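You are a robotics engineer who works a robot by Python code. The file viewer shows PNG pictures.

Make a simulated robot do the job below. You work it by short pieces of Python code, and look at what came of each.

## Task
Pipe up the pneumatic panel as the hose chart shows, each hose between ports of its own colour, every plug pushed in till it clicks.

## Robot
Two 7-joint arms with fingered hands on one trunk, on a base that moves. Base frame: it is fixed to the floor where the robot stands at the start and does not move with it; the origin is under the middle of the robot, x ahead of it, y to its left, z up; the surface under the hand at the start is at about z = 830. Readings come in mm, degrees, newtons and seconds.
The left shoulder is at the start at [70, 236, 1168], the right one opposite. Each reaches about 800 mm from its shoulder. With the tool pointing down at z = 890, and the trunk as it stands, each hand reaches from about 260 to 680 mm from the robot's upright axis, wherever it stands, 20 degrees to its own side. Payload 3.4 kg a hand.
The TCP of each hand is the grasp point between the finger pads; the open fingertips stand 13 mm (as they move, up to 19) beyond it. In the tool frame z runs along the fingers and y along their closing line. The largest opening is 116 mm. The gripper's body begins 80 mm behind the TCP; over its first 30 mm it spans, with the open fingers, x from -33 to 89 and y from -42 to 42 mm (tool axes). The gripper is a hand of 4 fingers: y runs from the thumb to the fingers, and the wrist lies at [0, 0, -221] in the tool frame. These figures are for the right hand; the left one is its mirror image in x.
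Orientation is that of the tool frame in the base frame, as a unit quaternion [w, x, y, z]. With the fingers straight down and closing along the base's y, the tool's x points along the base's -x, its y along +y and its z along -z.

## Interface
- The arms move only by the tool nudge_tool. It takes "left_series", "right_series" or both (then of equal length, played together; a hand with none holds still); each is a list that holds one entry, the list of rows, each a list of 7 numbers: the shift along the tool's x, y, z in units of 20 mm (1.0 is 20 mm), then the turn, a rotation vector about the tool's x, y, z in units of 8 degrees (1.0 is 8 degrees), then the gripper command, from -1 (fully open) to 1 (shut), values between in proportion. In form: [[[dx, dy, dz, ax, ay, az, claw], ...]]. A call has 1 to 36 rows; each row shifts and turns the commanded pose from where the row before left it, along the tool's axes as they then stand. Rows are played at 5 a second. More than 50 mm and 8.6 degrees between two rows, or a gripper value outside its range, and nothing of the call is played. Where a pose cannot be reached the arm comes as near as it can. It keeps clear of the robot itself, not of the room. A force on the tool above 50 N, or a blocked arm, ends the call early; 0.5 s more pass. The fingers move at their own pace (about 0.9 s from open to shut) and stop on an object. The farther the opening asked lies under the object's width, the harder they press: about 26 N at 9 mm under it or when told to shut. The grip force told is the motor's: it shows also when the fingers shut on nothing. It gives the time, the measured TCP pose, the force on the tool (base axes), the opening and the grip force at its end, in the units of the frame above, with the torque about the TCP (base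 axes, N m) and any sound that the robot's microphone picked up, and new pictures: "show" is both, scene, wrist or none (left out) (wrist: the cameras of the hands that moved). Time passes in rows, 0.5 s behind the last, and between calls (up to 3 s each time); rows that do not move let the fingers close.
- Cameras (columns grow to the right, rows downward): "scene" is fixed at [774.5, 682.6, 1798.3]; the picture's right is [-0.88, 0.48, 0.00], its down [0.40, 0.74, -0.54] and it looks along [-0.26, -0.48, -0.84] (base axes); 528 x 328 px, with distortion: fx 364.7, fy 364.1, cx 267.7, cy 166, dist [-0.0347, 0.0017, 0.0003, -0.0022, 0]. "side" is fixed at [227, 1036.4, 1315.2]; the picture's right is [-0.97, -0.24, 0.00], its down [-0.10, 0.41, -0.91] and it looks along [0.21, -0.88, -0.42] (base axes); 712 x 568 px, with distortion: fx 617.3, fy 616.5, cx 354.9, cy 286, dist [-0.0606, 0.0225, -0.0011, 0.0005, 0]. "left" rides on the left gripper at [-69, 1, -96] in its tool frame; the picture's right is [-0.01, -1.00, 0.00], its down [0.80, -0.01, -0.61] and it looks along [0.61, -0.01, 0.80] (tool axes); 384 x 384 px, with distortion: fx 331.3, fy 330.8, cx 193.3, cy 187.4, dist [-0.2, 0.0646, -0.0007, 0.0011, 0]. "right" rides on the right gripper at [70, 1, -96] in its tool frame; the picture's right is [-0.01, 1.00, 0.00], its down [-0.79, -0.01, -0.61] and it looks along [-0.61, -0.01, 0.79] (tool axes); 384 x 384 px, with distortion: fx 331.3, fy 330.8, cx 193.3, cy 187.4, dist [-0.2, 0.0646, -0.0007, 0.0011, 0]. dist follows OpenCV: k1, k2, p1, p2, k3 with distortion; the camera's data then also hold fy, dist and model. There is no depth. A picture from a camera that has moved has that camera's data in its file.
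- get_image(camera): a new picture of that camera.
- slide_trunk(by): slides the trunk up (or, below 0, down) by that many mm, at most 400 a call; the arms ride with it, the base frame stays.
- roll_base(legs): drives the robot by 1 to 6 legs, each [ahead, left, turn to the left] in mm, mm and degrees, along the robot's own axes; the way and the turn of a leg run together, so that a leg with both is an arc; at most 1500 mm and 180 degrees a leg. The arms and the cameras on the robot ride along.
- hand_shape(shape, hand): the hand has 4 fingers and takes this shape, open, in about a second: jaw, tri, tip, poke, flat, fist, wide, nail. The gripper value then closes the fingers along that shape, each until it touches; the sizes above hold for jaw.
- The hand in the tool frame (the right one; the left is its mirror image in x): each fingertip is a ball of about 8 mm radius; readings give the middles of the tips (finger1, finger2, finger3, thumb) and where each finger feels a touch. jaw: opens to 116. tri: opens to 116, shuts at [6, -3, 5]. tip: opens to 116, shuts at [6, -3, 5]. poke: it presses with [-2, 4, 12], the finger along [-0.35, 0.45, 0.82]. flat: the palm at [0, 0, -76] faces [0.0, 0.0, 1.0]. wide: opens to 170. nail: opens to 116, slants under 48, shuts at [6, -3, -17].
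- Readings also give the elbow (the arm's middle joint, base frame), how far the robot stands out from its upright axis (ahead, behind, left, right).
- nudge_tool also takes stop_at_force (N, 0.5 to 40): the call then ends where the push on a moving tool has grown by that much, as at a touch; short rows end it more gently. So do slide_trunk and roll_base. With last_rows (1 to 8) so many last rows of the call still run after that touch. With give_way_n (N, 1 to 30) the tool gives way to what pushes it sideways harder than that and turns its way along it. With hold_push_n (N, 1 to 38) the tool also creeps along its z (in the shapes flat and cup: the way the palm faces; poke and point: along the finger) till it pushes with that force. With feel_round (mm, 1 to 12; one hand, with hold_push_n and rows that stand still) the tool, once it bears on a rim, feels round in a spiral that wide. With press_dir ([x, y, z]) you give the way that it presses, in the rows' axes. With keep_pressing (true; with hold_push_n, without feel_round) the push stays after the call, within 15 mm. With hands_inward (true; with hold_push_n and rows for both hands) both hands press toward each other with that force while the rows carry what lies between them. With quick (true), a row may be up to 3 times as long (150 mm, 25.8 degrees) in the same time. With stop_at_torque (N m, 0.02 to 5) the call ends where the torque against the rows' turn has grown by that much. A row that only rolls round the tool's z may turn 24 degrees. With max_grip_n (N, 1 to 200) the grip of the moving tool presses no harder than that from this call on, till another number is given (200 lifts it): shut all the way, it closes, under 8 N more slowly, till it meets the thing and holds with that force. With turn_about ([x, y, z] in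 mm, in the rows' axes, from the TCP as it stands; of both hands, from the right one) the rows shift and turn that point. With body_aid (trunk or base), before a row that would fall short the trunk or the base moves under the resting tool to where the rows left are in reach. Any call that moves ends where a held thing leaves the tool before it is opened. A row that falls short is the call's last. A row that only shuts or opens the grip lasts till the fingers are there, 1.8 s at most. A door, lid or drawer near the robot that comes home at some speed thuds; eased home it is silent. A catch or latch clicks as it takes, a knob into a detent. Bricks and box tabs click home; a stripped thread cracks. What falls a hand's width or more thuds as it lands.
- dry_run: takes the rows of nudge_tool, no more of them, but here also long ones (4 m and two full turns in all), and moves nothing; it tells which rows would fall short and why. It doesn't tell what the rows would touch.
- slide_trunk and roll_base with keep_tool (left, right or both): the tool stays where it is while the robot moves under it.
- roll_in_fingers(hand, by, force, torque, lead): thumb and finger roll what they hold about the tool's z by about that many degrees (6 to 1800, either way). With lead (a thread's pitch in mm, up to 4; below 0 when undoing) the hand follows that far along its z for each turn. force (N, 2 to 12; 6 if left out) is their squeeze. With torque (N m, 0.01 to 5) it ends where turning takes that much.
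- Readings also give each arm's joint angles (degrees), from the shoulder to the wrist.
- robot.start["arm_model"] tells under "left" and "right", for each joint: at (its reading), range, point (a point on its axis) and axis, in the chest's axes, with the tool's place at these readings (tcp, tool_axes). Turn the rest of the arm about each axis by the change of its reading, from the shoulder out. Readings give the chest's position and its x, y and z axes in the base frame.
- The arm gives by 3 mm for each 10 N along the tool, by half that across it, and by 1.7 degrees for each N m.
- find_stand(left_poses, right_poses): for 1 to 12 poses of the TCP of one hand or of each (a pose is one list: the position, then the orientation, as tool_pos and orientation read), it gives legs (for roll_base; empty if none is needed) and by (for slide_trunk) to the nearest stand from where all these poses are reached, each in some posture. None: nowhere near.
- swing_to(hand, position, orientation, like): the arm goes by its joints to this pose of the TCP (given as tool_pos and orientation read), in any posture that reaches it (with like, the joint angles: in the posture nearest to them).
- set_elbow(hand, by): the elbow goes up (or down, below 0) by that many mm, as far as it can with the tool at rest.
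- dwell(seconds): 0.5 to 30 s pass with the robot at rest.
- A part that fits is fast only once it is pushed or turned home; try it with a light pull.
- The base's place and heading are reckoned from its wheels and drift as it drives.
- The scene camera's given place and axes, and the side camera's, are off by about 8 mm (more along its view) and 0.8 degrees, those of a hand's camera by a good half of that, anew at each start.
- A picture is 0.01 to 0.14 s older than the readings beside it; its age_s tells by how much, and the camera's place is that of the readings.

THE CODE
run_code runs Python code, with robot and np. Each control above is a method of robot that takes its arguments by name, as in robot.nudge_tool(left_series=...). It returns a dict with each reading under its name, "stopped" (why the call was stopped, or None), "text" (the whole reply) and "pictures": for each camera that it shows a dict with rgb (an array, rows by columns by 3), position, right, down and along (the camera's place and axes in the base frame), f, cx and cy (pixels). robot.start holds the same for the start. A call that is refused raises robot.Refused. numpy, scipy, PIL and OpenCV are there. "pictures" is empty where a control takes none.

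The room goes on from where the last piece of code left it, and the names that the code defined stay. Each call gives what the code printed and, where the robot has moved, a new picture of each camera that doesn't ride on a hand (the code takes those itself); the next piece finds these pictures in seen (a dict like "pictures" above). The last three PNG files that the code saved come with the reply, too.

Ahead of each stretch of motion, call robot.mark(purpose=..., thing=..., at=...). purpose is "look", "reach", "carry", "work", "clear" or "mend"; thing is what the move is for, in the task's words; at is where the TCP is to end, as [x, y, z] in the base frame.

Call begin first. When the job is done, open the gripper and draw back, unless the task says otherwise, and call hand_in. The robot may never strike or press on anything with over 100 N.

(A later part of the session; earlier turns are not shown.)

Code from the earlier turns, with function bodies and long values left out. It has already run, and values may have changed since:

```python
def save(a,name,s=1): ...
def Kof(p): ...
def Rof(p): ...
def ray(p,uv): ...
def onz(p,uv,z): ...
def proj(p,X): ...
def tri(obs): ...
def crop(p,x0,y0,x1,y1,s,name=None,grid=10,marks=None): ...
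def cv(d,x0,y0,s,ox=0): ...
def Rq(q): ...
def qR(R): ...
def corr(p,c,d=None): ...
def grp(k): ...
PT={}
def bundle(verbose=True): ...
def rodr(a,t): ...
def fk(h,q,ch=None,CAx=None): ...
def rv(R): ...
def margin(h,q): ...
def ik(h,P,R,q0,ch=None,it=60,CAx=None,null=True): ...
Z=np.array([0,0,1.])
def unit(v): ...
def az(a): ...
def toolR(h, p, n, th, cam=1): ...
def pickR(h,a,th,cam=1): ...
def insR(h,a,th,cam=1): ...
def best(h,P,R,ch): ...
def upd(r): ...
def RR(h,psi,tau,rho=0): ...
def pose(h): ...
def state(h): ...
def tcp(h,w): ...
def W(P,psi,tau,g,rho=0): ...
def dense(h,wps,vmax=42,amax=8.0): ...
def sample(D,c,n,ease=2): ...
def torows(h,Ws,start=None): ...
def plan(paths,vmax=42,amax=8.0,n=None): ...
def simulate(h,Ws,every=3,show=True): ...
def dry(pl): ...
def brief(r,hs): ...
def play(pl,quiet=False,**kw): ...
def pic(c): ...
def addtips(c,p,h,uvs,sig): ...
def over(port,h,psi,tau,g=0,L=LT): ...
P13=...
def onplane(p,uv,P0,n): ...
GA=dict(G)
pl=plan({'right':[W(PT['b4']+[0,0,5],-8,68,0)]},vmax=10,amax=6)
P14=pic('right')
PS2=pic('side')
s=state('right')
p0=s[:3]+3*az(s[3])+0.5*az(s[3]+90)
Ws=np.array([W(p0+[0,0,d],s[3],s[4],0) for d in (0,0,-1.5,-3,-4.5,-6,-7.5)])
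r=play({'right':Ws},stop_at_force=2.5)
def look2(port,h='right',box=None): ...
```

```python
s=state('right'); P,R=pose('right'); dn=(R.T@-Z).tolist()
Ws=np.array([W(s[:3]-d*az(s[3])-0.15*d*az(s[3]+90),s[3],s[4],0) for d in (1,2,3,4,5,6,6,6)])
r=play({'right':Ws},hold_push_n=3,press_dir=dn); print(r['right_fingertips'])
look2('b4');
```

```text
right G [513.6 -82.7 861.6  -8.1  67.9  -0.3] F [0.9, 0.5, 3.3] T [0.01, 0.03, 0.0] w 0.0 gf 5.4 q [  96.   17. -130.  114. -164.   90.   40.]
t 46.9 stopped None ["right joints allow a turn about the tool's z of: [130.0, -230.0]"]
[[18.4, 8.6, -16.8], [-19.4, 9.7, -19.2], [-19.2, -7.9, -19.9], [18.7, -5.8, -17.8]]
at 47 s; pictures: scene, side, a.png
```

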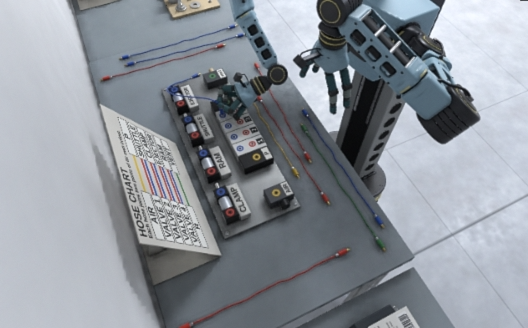

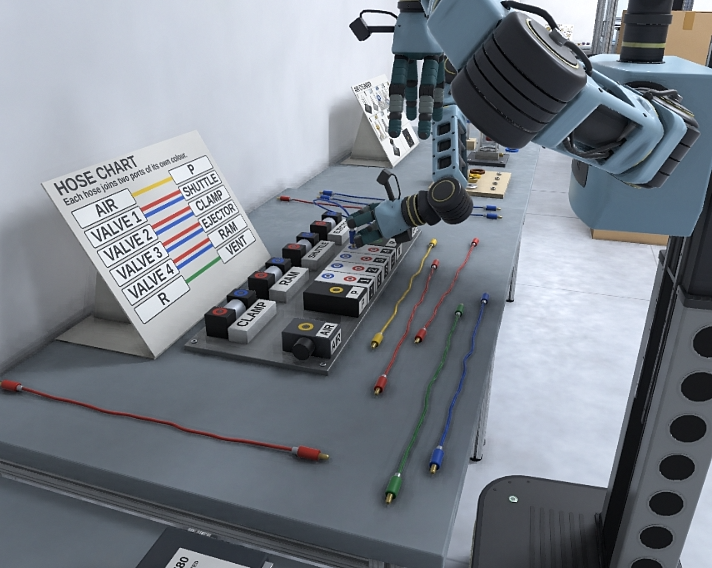

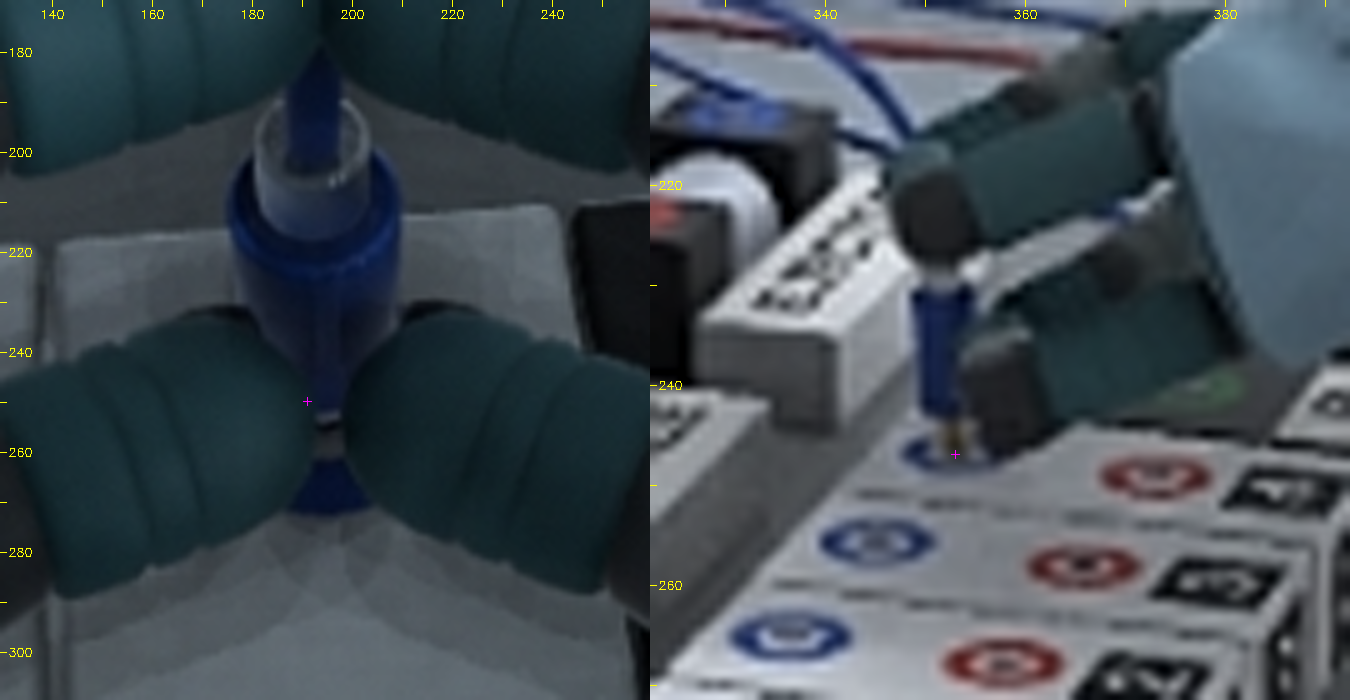

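```python
s=state('right'); P,R=pose('right'); dn=(R.T@-Z).tolist()
Ws=np.array([W(s[:3]-d*az(s[3])-0.2*d*az(s[3]+90),s[3],s[4],0) for d in (1,2,2,2,2)])
r=play({'right':Ws},hold_push_n=6,press_dir=dn,max_grip_n=10); print(r['right_fingertips'])
look2('b4');
```

```text
right G [511.6 -82.3 861.1  -8.2  68.   -0. ] F [-0.3, -0.1, 4.2] T [0.03, 0.06, -0.03] w 0.0 gf 10.6 q [  95.   17. -130.  115. -165.   90.   41.]
t 48.1 stopped None ["right joints allow a turn about the tool's z of: [130.0, -230.0]"]
[[19.0, 6.5, -17.4], [-18.5, 7.5, -21.4], [-18.3, -4.8, -21.7], [18.4, -4.1, -18.7]]
at 48 s; pictures: scene, side, a.png
```

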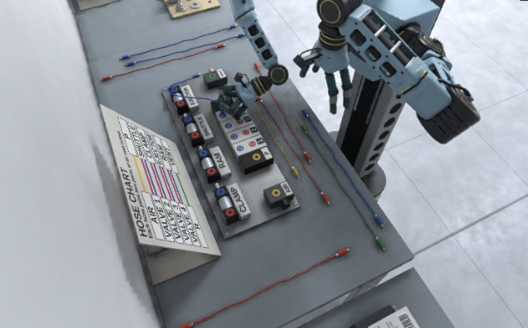

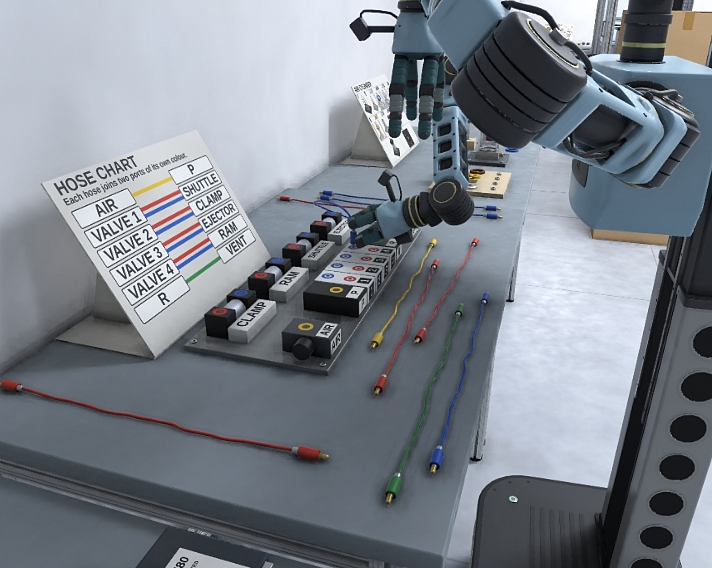

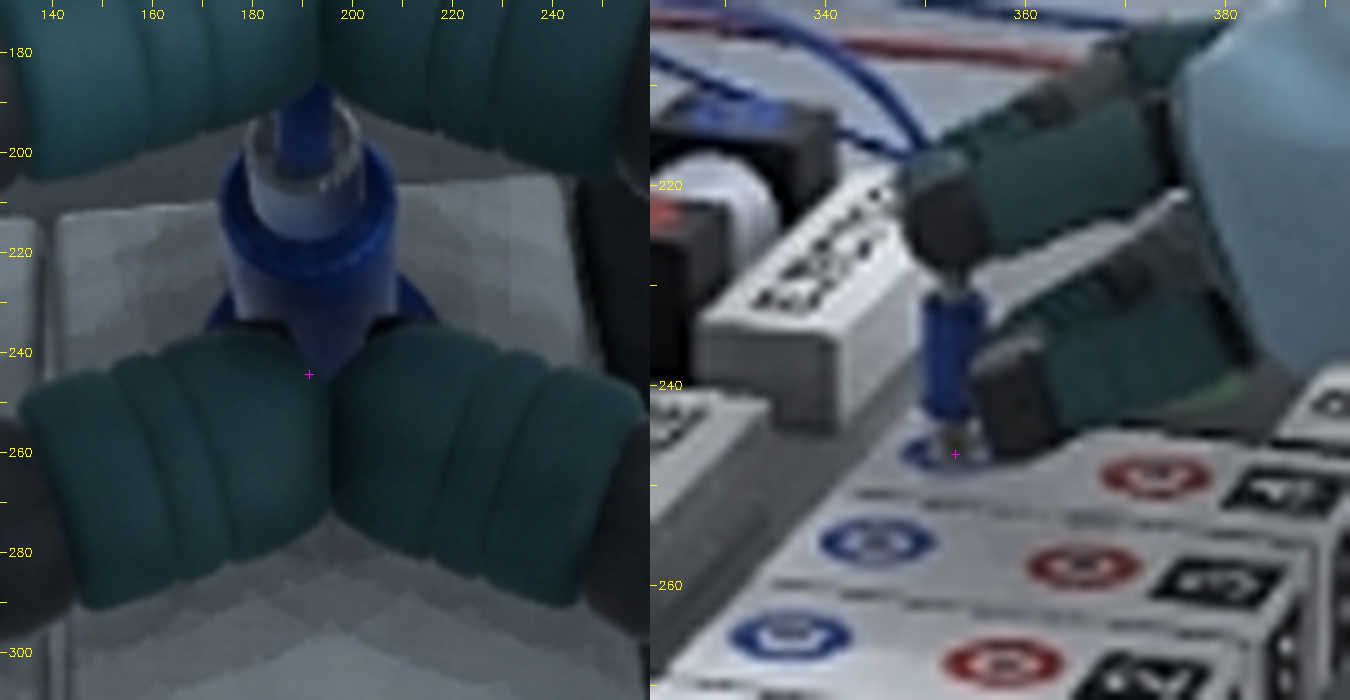

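```python
s=state('right'); P,R=pose('right'); dn=(R.T@-Z).tolist()
r=upd(robot.nudge_tool(right_series=[[[0,0,0,0,0,0,1]]*4],hold_push_n=11,press_dir=dn)); brief(r,['right']); print(r['right_fingertips'])
look2('b4');
```

```text
right G [511.7 -83.9 856.3  -8.   68.    0.1] F [-0.4, 0.4, 6.3] T [0.0, 0.06, -0.05] w 0.0 gf 9.9 q [  95.   16. -131.  114. -165.   90.   42.]
t 49.2 stopped None ["right joints allow a turn about the tool's z of: [130.0, -230.0]"]
[[19.0, 6.5, -17.4], [-18.9, 7.3, -20.8], [-18.3, -4.8, -21.7], [18.4, -4.1, -18.7]]
at 49 s; pictures: scene, side, a.png
```

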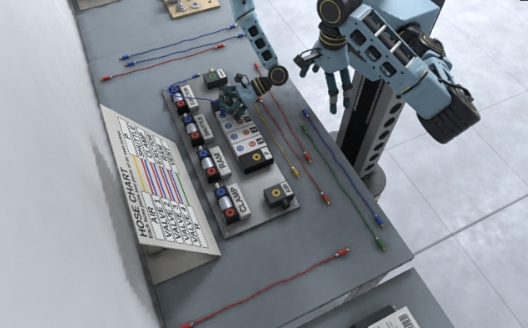

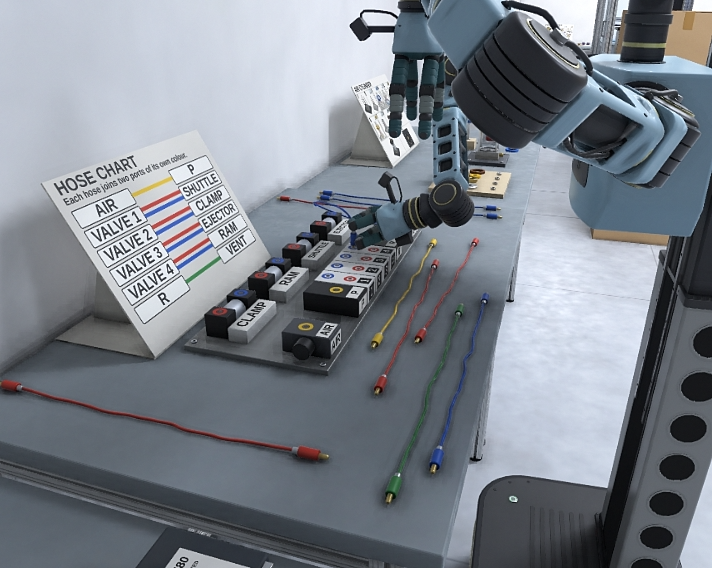

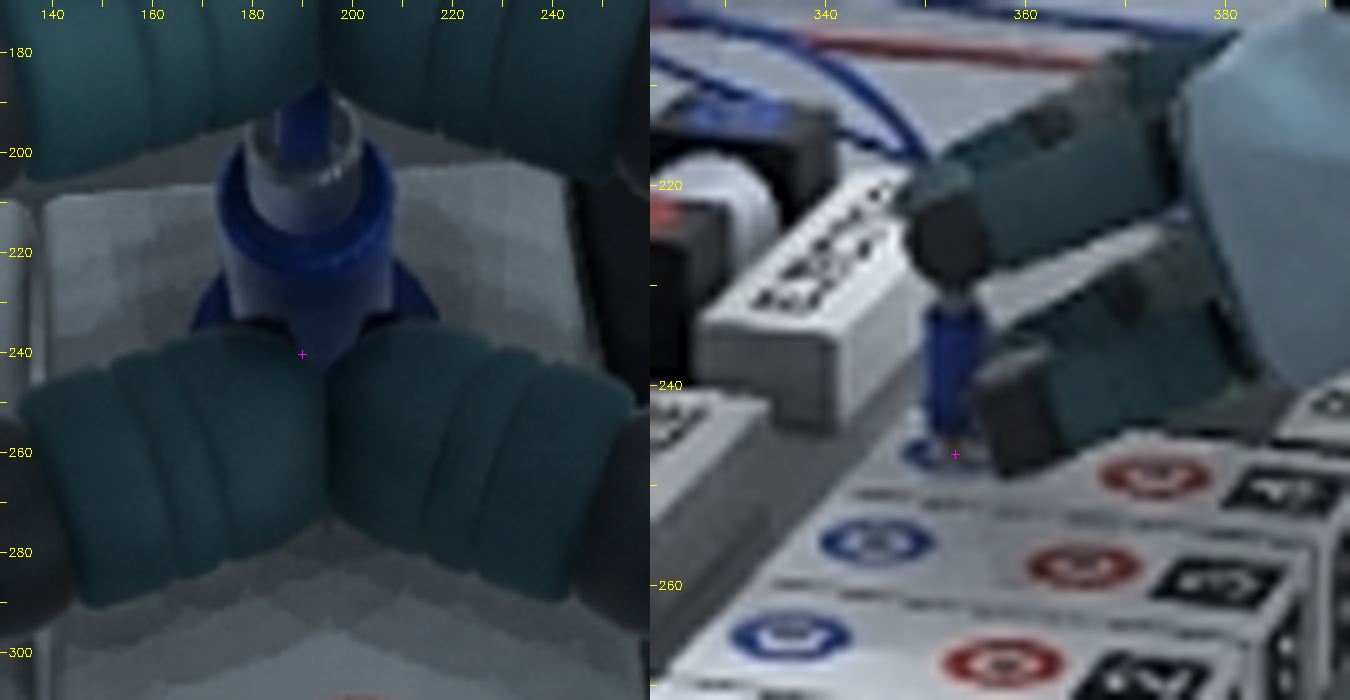

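```python
r=upd(robot.nudge_tool(right_series=[[[0,0,0,0,0,0,1]]*5],hold_push_n=14,press_dir=dn)); brief(r,['right']); print(r['right_fingertips'])
look2('b4');
```

```text
right G [512.  -82.3 854.4  -8.   68.    0.1] F [-0.7, 0.3, 10.3] T [-0.02, 0.11, -0.01] w 0.0 gf 9.9 q [  96.   15. -132.  114. -164.   90.   43.]
t 50.7 stopped None ["right joints allow a turn about the tool's z of: [130.0, -230.0]"]
[[19.0, 6.5, -17.4], [-18.9, 7.3, -20.8], [-18.3, -4.8, -21.7], [18.4, -4.1, -18.7]]
at 51 s; pictures: scene, side, a.png
```

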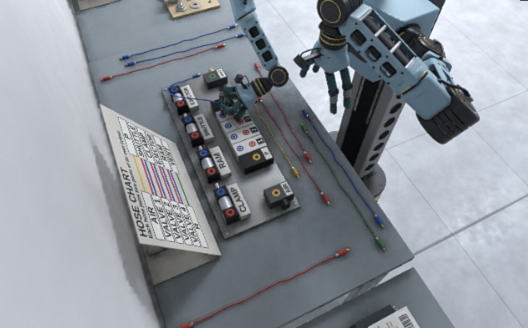

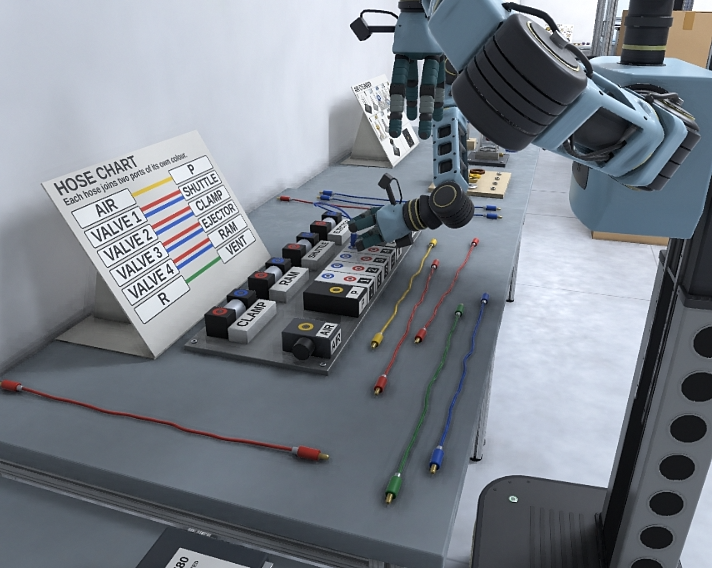

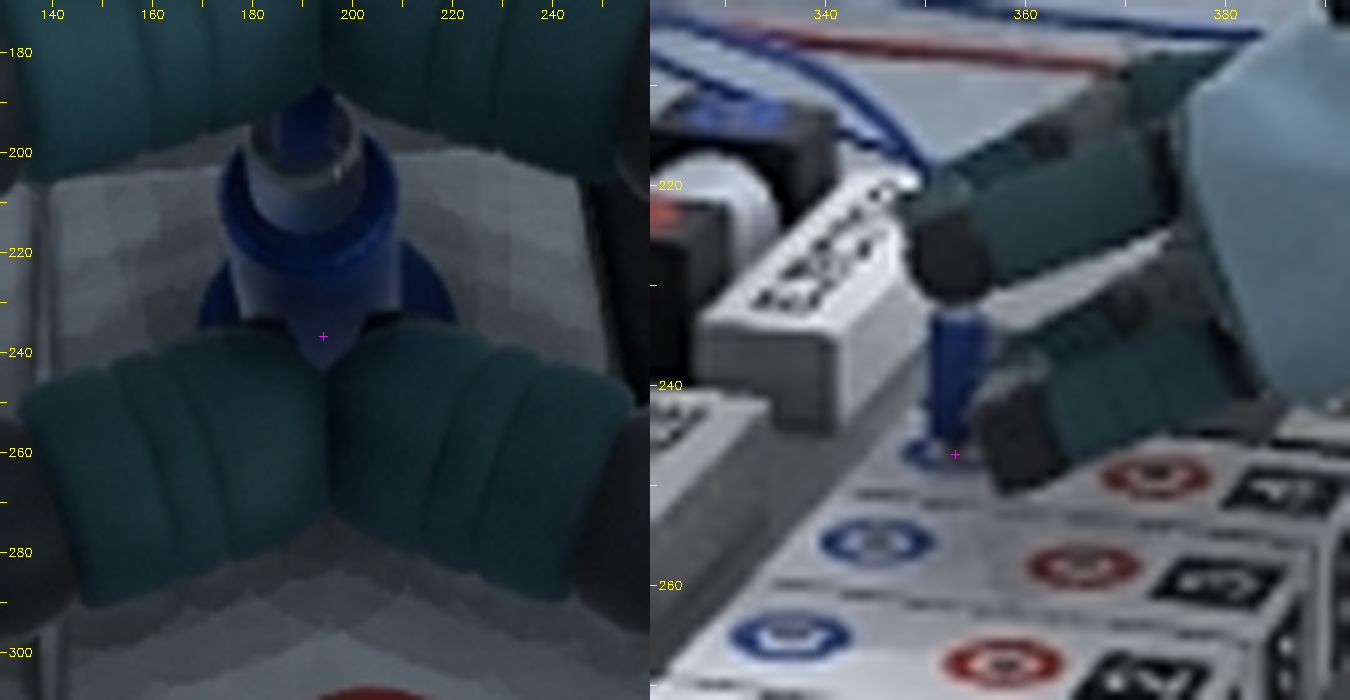

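```python
r=upd(robot.nudge_tool(right_series=[[[0,0,0,0,0,0,1]]*6],hold_push_n=20,press_dir=dn)); brief(r,['right']); print(r['right_fingertips'])
look2('b4');
```

```text
right G [511.1 -82.6 849.2  -8.   68.    0.2] F [-0.5, 0.2, 15.6] T [0.01, 0.23, 0.0] w 0.0 gf 4.8 q [  96.   15. -133.  113. -164.   90.   44.]
t 52.6 stopped None ['right_touch: [-, -, [-15.2, -1.5, -15.1], -]', "right joints allow a turn about the tool's z of: [120.0, -230.0]", 'heard: snap']
[[19.2, 6.5, -17.7], [-18.6, 7.8, -20.3], [-19.4, -5.5, -21.7], [18.8, -5.7, -16.9]]
at 53 s; pictures: scene, side, a.png
```

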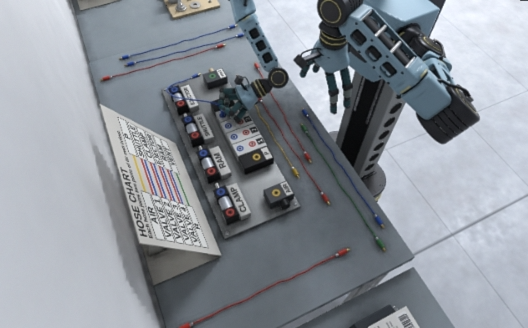

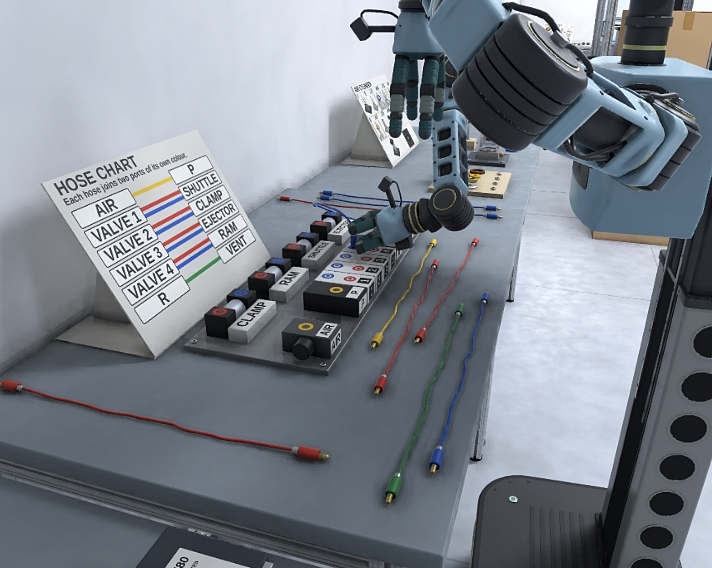

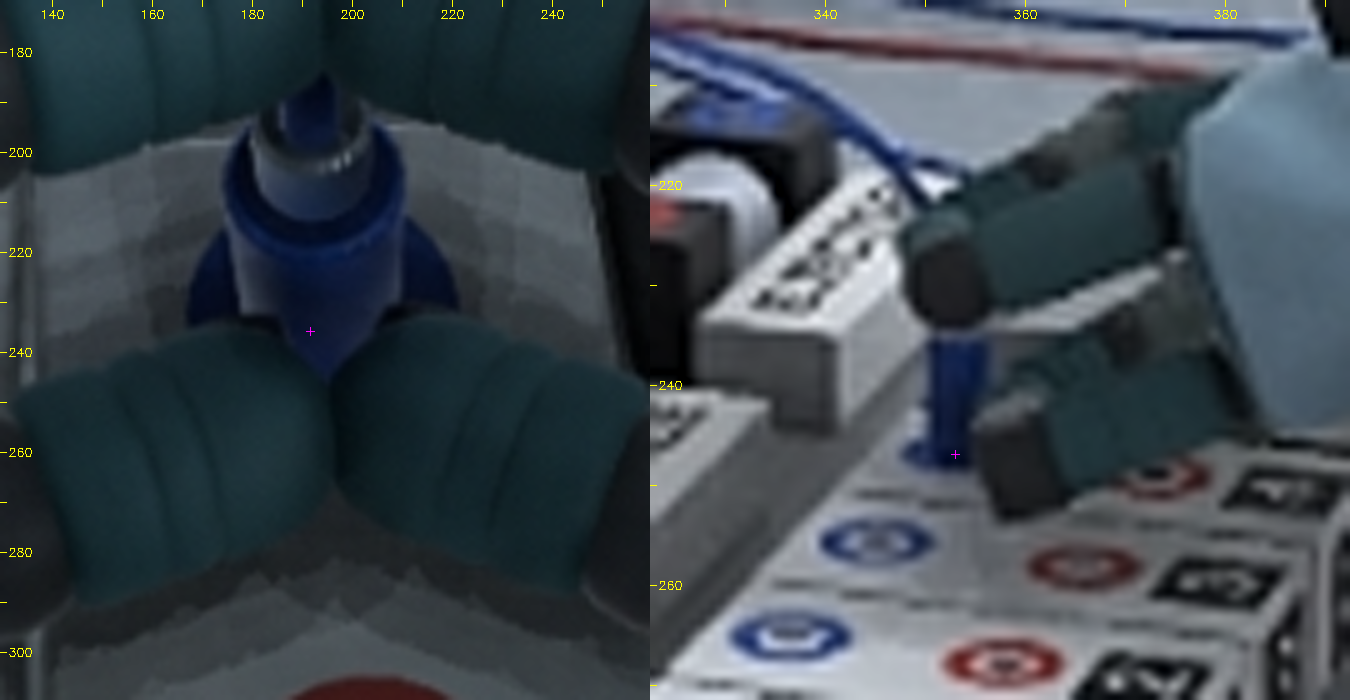

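```python
P,R=pose('right'); up=(R.T@Z)
r=upd(robot.nudge_tool(right_series=[[[*(up*1.2/20),0,0,0,1]]*3])); brief(r,['right']); print(r['right_fingertips'])
look2('b4');
ps=pic('scene'); crop(ps,150,50,250,130,10,'b.png');
```

```text
right G [510.9 -82.2 849.2  -8.2  68.    0.1] F [0.4, -0.3, 10.1] T [0.01, 0.16, 0.0] w 0.0 gf 5.1 q [  96.   15. -133.  114. -164.   90.   44.]
t 53.5 stopped None ['right_touch: [-, -, [-14.5, -0.7, -13.9], -]', "right joints allow a turn about the tool's z of: [130.0, -230.0]"]
[[19.2, 6.5, -17.7], [-18.6, 9.3, -19.5], [-19.2, -5.8, -18.7], [18.8, -5.7, -16.9]]
at 53 s; pictures: scene, side, a.png, b.png
```

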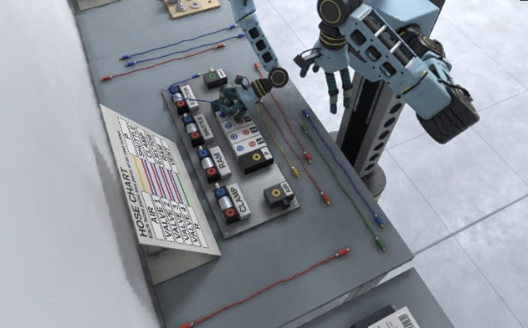

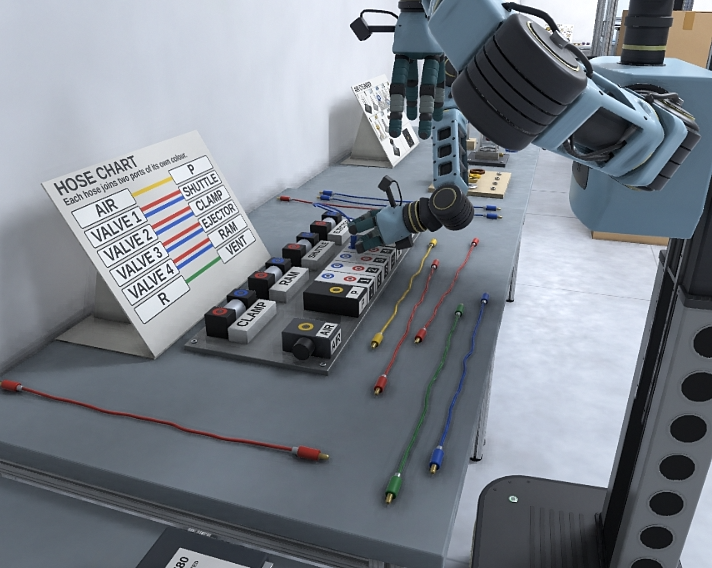

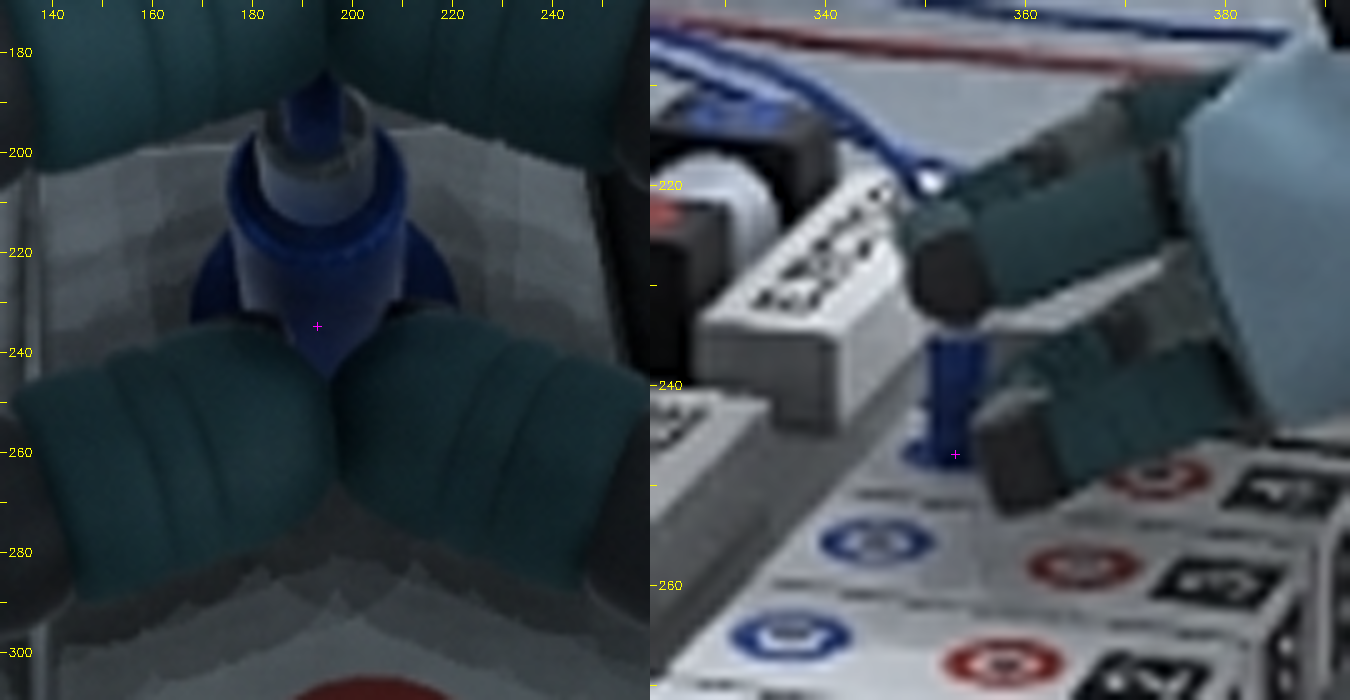

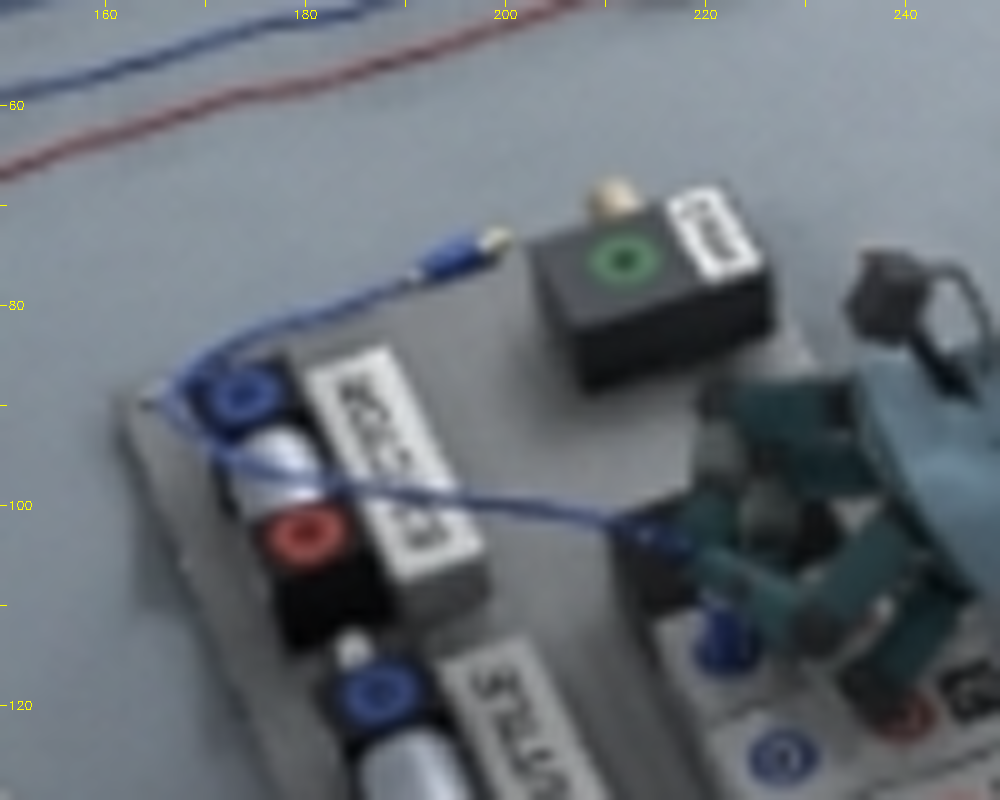

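```python
r=upd(robot.nudge_tool(right_series=[[[*(up*3/20),0,0,0,1]]*3])); brief(r,['right']); print(r['right_fingertips'])
look2('b4');
```

```text
right G [511.7 -81.7 854.9  -8.   67.9   0. ] F [-1.5, 0.8, -3.4] T [0.0, -0.02, -0.01] w 0.0 gf 5.0 q [  96.   15. -132.  114. -164.   90.   43.]
t 54.6 stopped None ['right_touch: [-, -, [-16.3, -0.8, -14.6], -]', "right joints allow a turn about the tool's z of: [130.0, -230.0]"]
[[18.9, 6.6, -15.6], [-19.0, 8.0, -20.2], [-19.2, -5.8, -18.7], [19.3, -5.1, -16.8]]
at 55 s; pictures: scene, side, a.png
```

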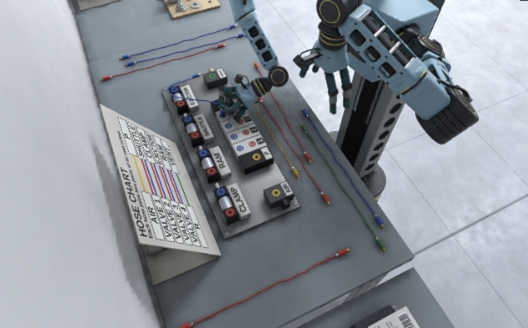

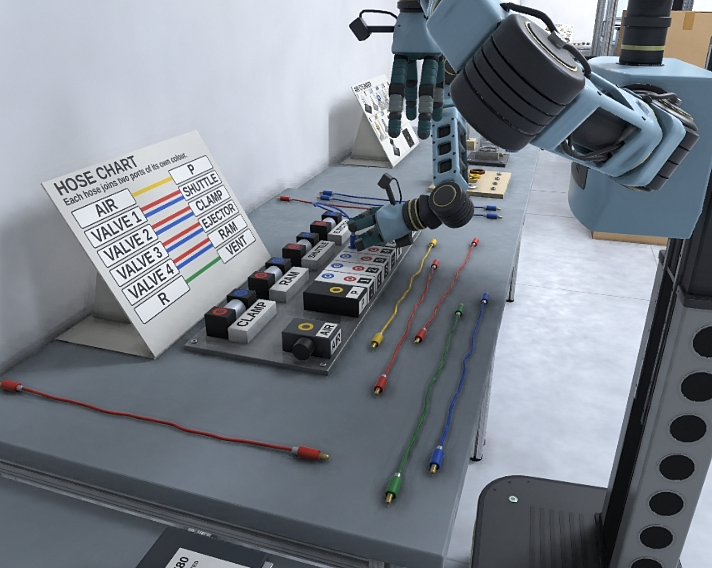

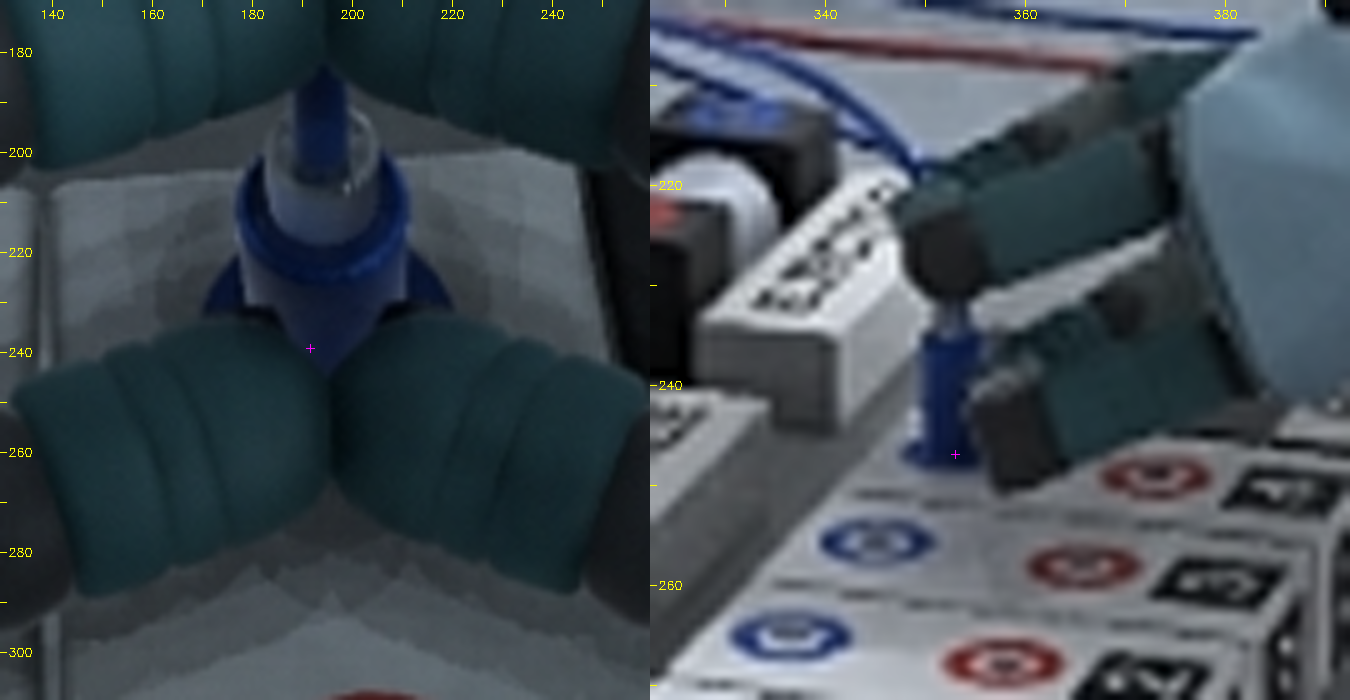

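```python
P,R=pose('right'); bk=R.T@(-az(-8))
robot.mark(purpose='clear',thing='blue hose plug',at=(P-4*az(-8)).tolist())
r=upd(robot.nudge_tool(right_series=[[[*((bk*2.5-up*1)/20),0,0,0,1]]*2])); brief(r,['right']); print(r['right_fingertips'])
p,ps=look2('b4');
P,R=pose('right'); print('plug axis in tool',(np.array([PT['b4']+h*Z for h in (0,13,26,34)])-P)@R)
```

```text
right G [507.6 -81.5 854.6  -8.2  68.2  -0. ] F [0.1, -1.0, -0.7] T [0.01, 0.0, -0.01] w 0.0 gf 9.6 q [  96.   15. -132.  115. -164.   91.   44.]
t 55.7 stopped None ["right joints allow a turn about the tool's z of: [130.0, -230.0]"]
[[18.9, 6.6, -15.6], [-19.0, 8.0, -20.2], [-19.3, -5.0, -20.1], [19.3, -5.1, -16.8]]
plug axis in tool [[-29.1   1.2   4.2]
 [-17.    1.2  -0.6]
 [ -4.9   1.2  -5.5]
 [  2.5   1.2  -8.4]]
at 56 s; pictures: scene, side, a.png
```

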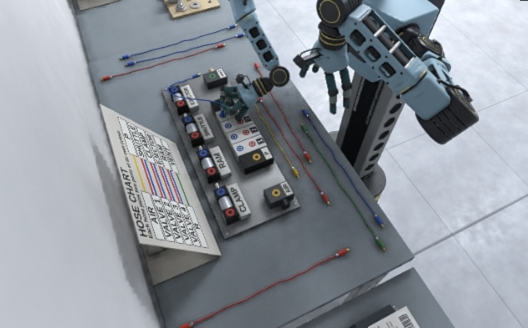

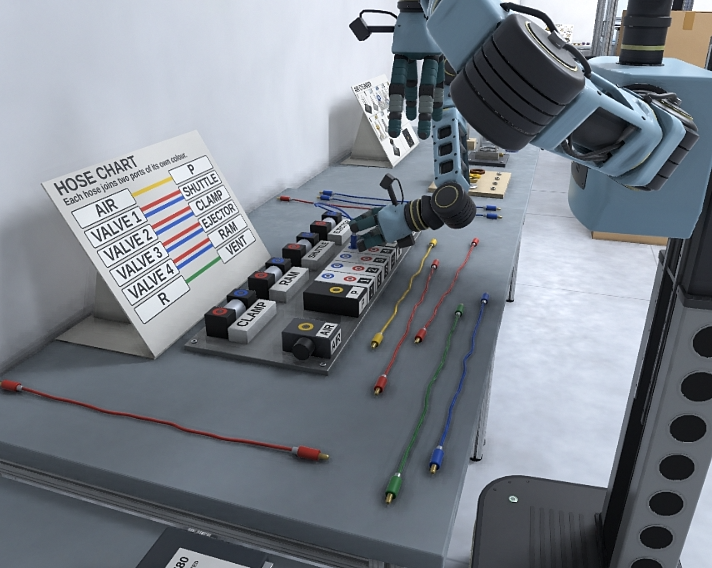

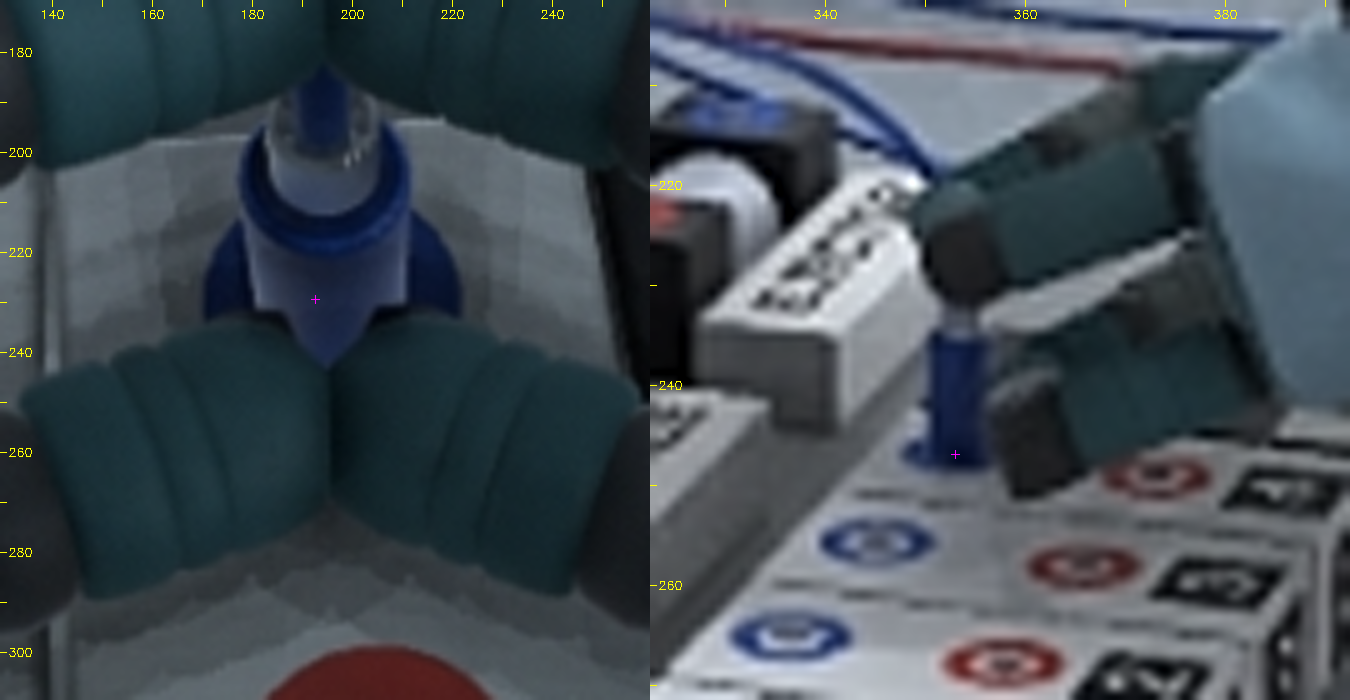

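```python
r=upd(robot.nudge_tool(right_series=[[[*((bk*3+up*0.3)/20),0,0,0,1]]*4],stop_at_force=3)); brief(r,['right']); print(r['right_fingertips'])
p,ps=look2('b4');
```

```text
right G [498.7 -81.3 854.3  -8.2  67.9  -0. ] F [1.3, -0.6, -1.2] T [-0.02, 0.03, 0.01] w 0.0 gf 10.4 q [  96.   14. -133.  116. -163.   92.   44.]
t 57.3 stopped stopped in row 4 (right hand): the force on the tool changed by as much as was asked; the commanded pose now lies on the row's line, as far along as the tool got ["right joints allow a turn about the tool's z of: [130.0, -230.0]", "stopped in row 4 (right hand): the force on the tool changed by as much as was asked; the commanded pose now lies on the row's line, as far along as the tool got"]
[[19.3, 6.8, -14.7], [-18.9, 7.2, -19.5], [-19.3, -5.0, -20.1], [19.3, -5.1, -16.8]]
at 57 s; pictures: scene, side, a.png
```

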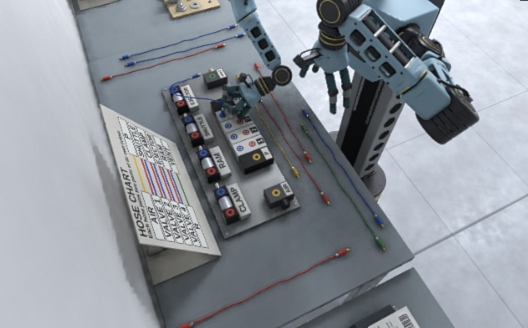

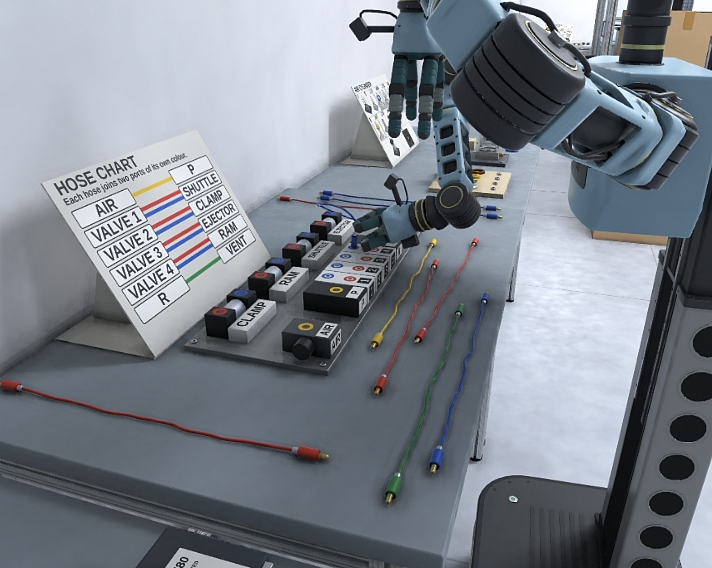

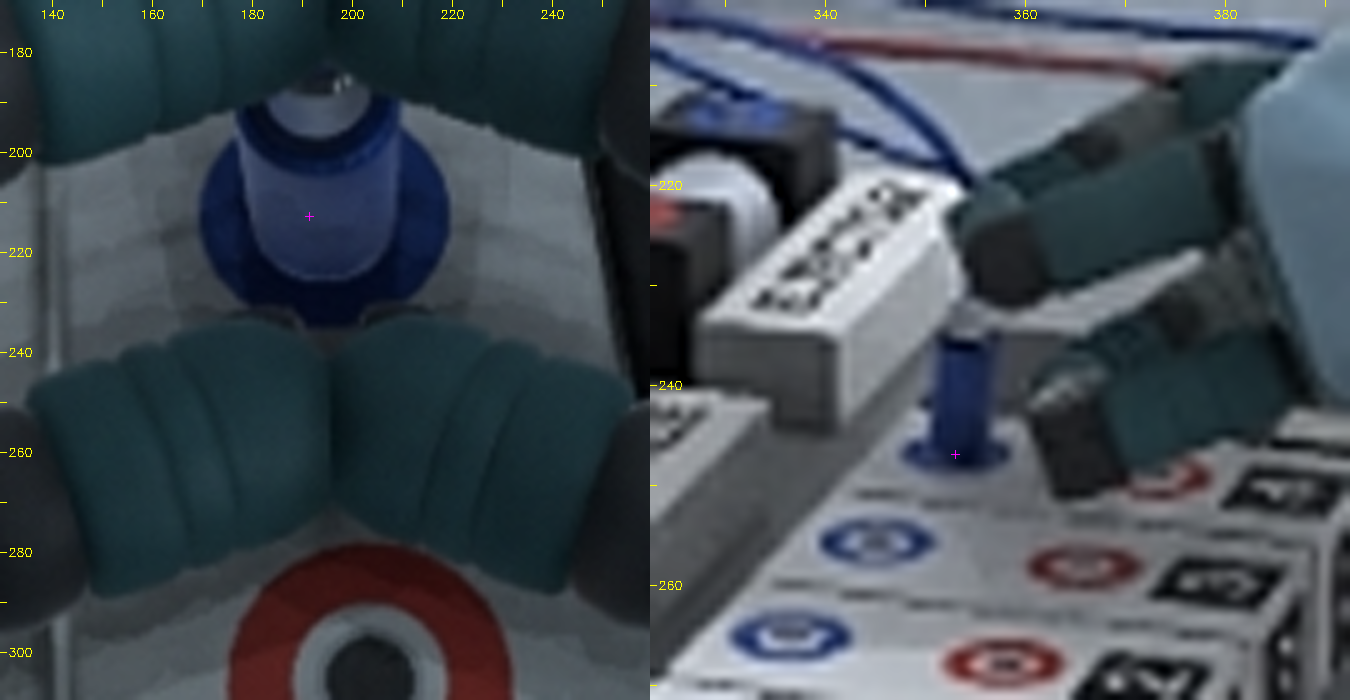

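```python
G=dict(GA)
c=corr(P13,'right'); Pc=np.array(c['position']); Rc=Rof(c)
R13=RR('right',10.1,55,-.1); P13p=np.array([533.8,-81.9,905.4])-R13@G['right']
for x0,uvs in [(-19,[(172,255),(123,275),(62,293),(272,275),(325,290)]),(19,[(168,167),(111,184),(15,198),(277,184),(384,190)])]:
    print(x0,(onplane(c,uvs,P13p+R13[:,0]*x0,R13[:,0])-P13p)@R13)
ps=pic('scene'); cs=corr(ps,'scene')
X=onz(cs,[(150+457/10-.5,50+255/10-.5),(150+510/10-.5,50+237/10-.5),(150+412/10-.5,50+277/10-.5)],829); print(X)
s=state('right'); print(s)
pl=plan({'right':[W(s[:3]+[-3,0,1],s[3],s[4],24),W(s[:3]+[-30,0,35],-8,62,30),W([490,-220,990],-8,32,30),W([535,-345,935],-6,8,26)]},vmax=36)
pl['right']=np.vstack([W(s[:3],s[3],s[4],24),W(s[:3],s[3],s[4],24),pl['right']]); pl['right'][2:,6]=np.maximum(pl['right'][2:,6],24)
t=dry(pl); print(len(pl['right']),t[:200])
if t.startswith('every'):
    robot.mark(purpose='reach',thing='blue hose, second plug',at=tcp('right',pl['right'][-1])[0].tolist())
    r=play(pl); print(r['right_fingertips'])
    P15=pic('right'); crop(P15,0,0,384,384,3,'a.png'); crop(pic('side'),260,140,460,280,6,'b.png')
```

```text
-19 [[-19.   -7.4 -18.8]
 [-19.  -24.2 -28.1]
 [-19.  -44.3 -36.4]
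 [-19.   27.8 -28.8]
 [-19.   45.  -36.1]]
19 [[ 19.   -6.8 -17.4]
 [ 19.  -22.4 -25.5]
 [ 19.  -49.3 -31.5]
 [ 19.   24.1 -26.3]
 [ 19.   55.3 -29.6]]
[[ 513.8 -339.9  829. ]
 [ 492.5 -339.4  829. ]
 [ 533.2 -336.9  829. ]]
[492.7 -79.4 882.8  -8.2  67.9  -0.    0. ]
14 every row is in reach
right fingertips at the last pose, as now bent (base frame): [[572.0, -356.0, 938.0], [533.0, -352.0, 938.0], [535.0, -340.0, 938.0], [573.0, -344.0, 939.0]]
right G [ 534.6 -347.1  938.5   -6.1    7.8    0.1] F [0.3, -0.5, 0.4] T [0.03, 0.03, 0.02] w 27.1 gf 0.0 q [ 110.   55. -122.   84.  -81.   69.  -58.]
t 61.4 stopped None ["right joints allow a turn about the tool's z of: [230.0, -110.0]"]
[[18.9, 21.8, -16.9], [-18.5, 21.3, -16.5], [-18.8, -21.9, -17.4], [19.4, -21.8, -17.3]]
at 61 s; pictures: scene, side, a.png, b.png
```

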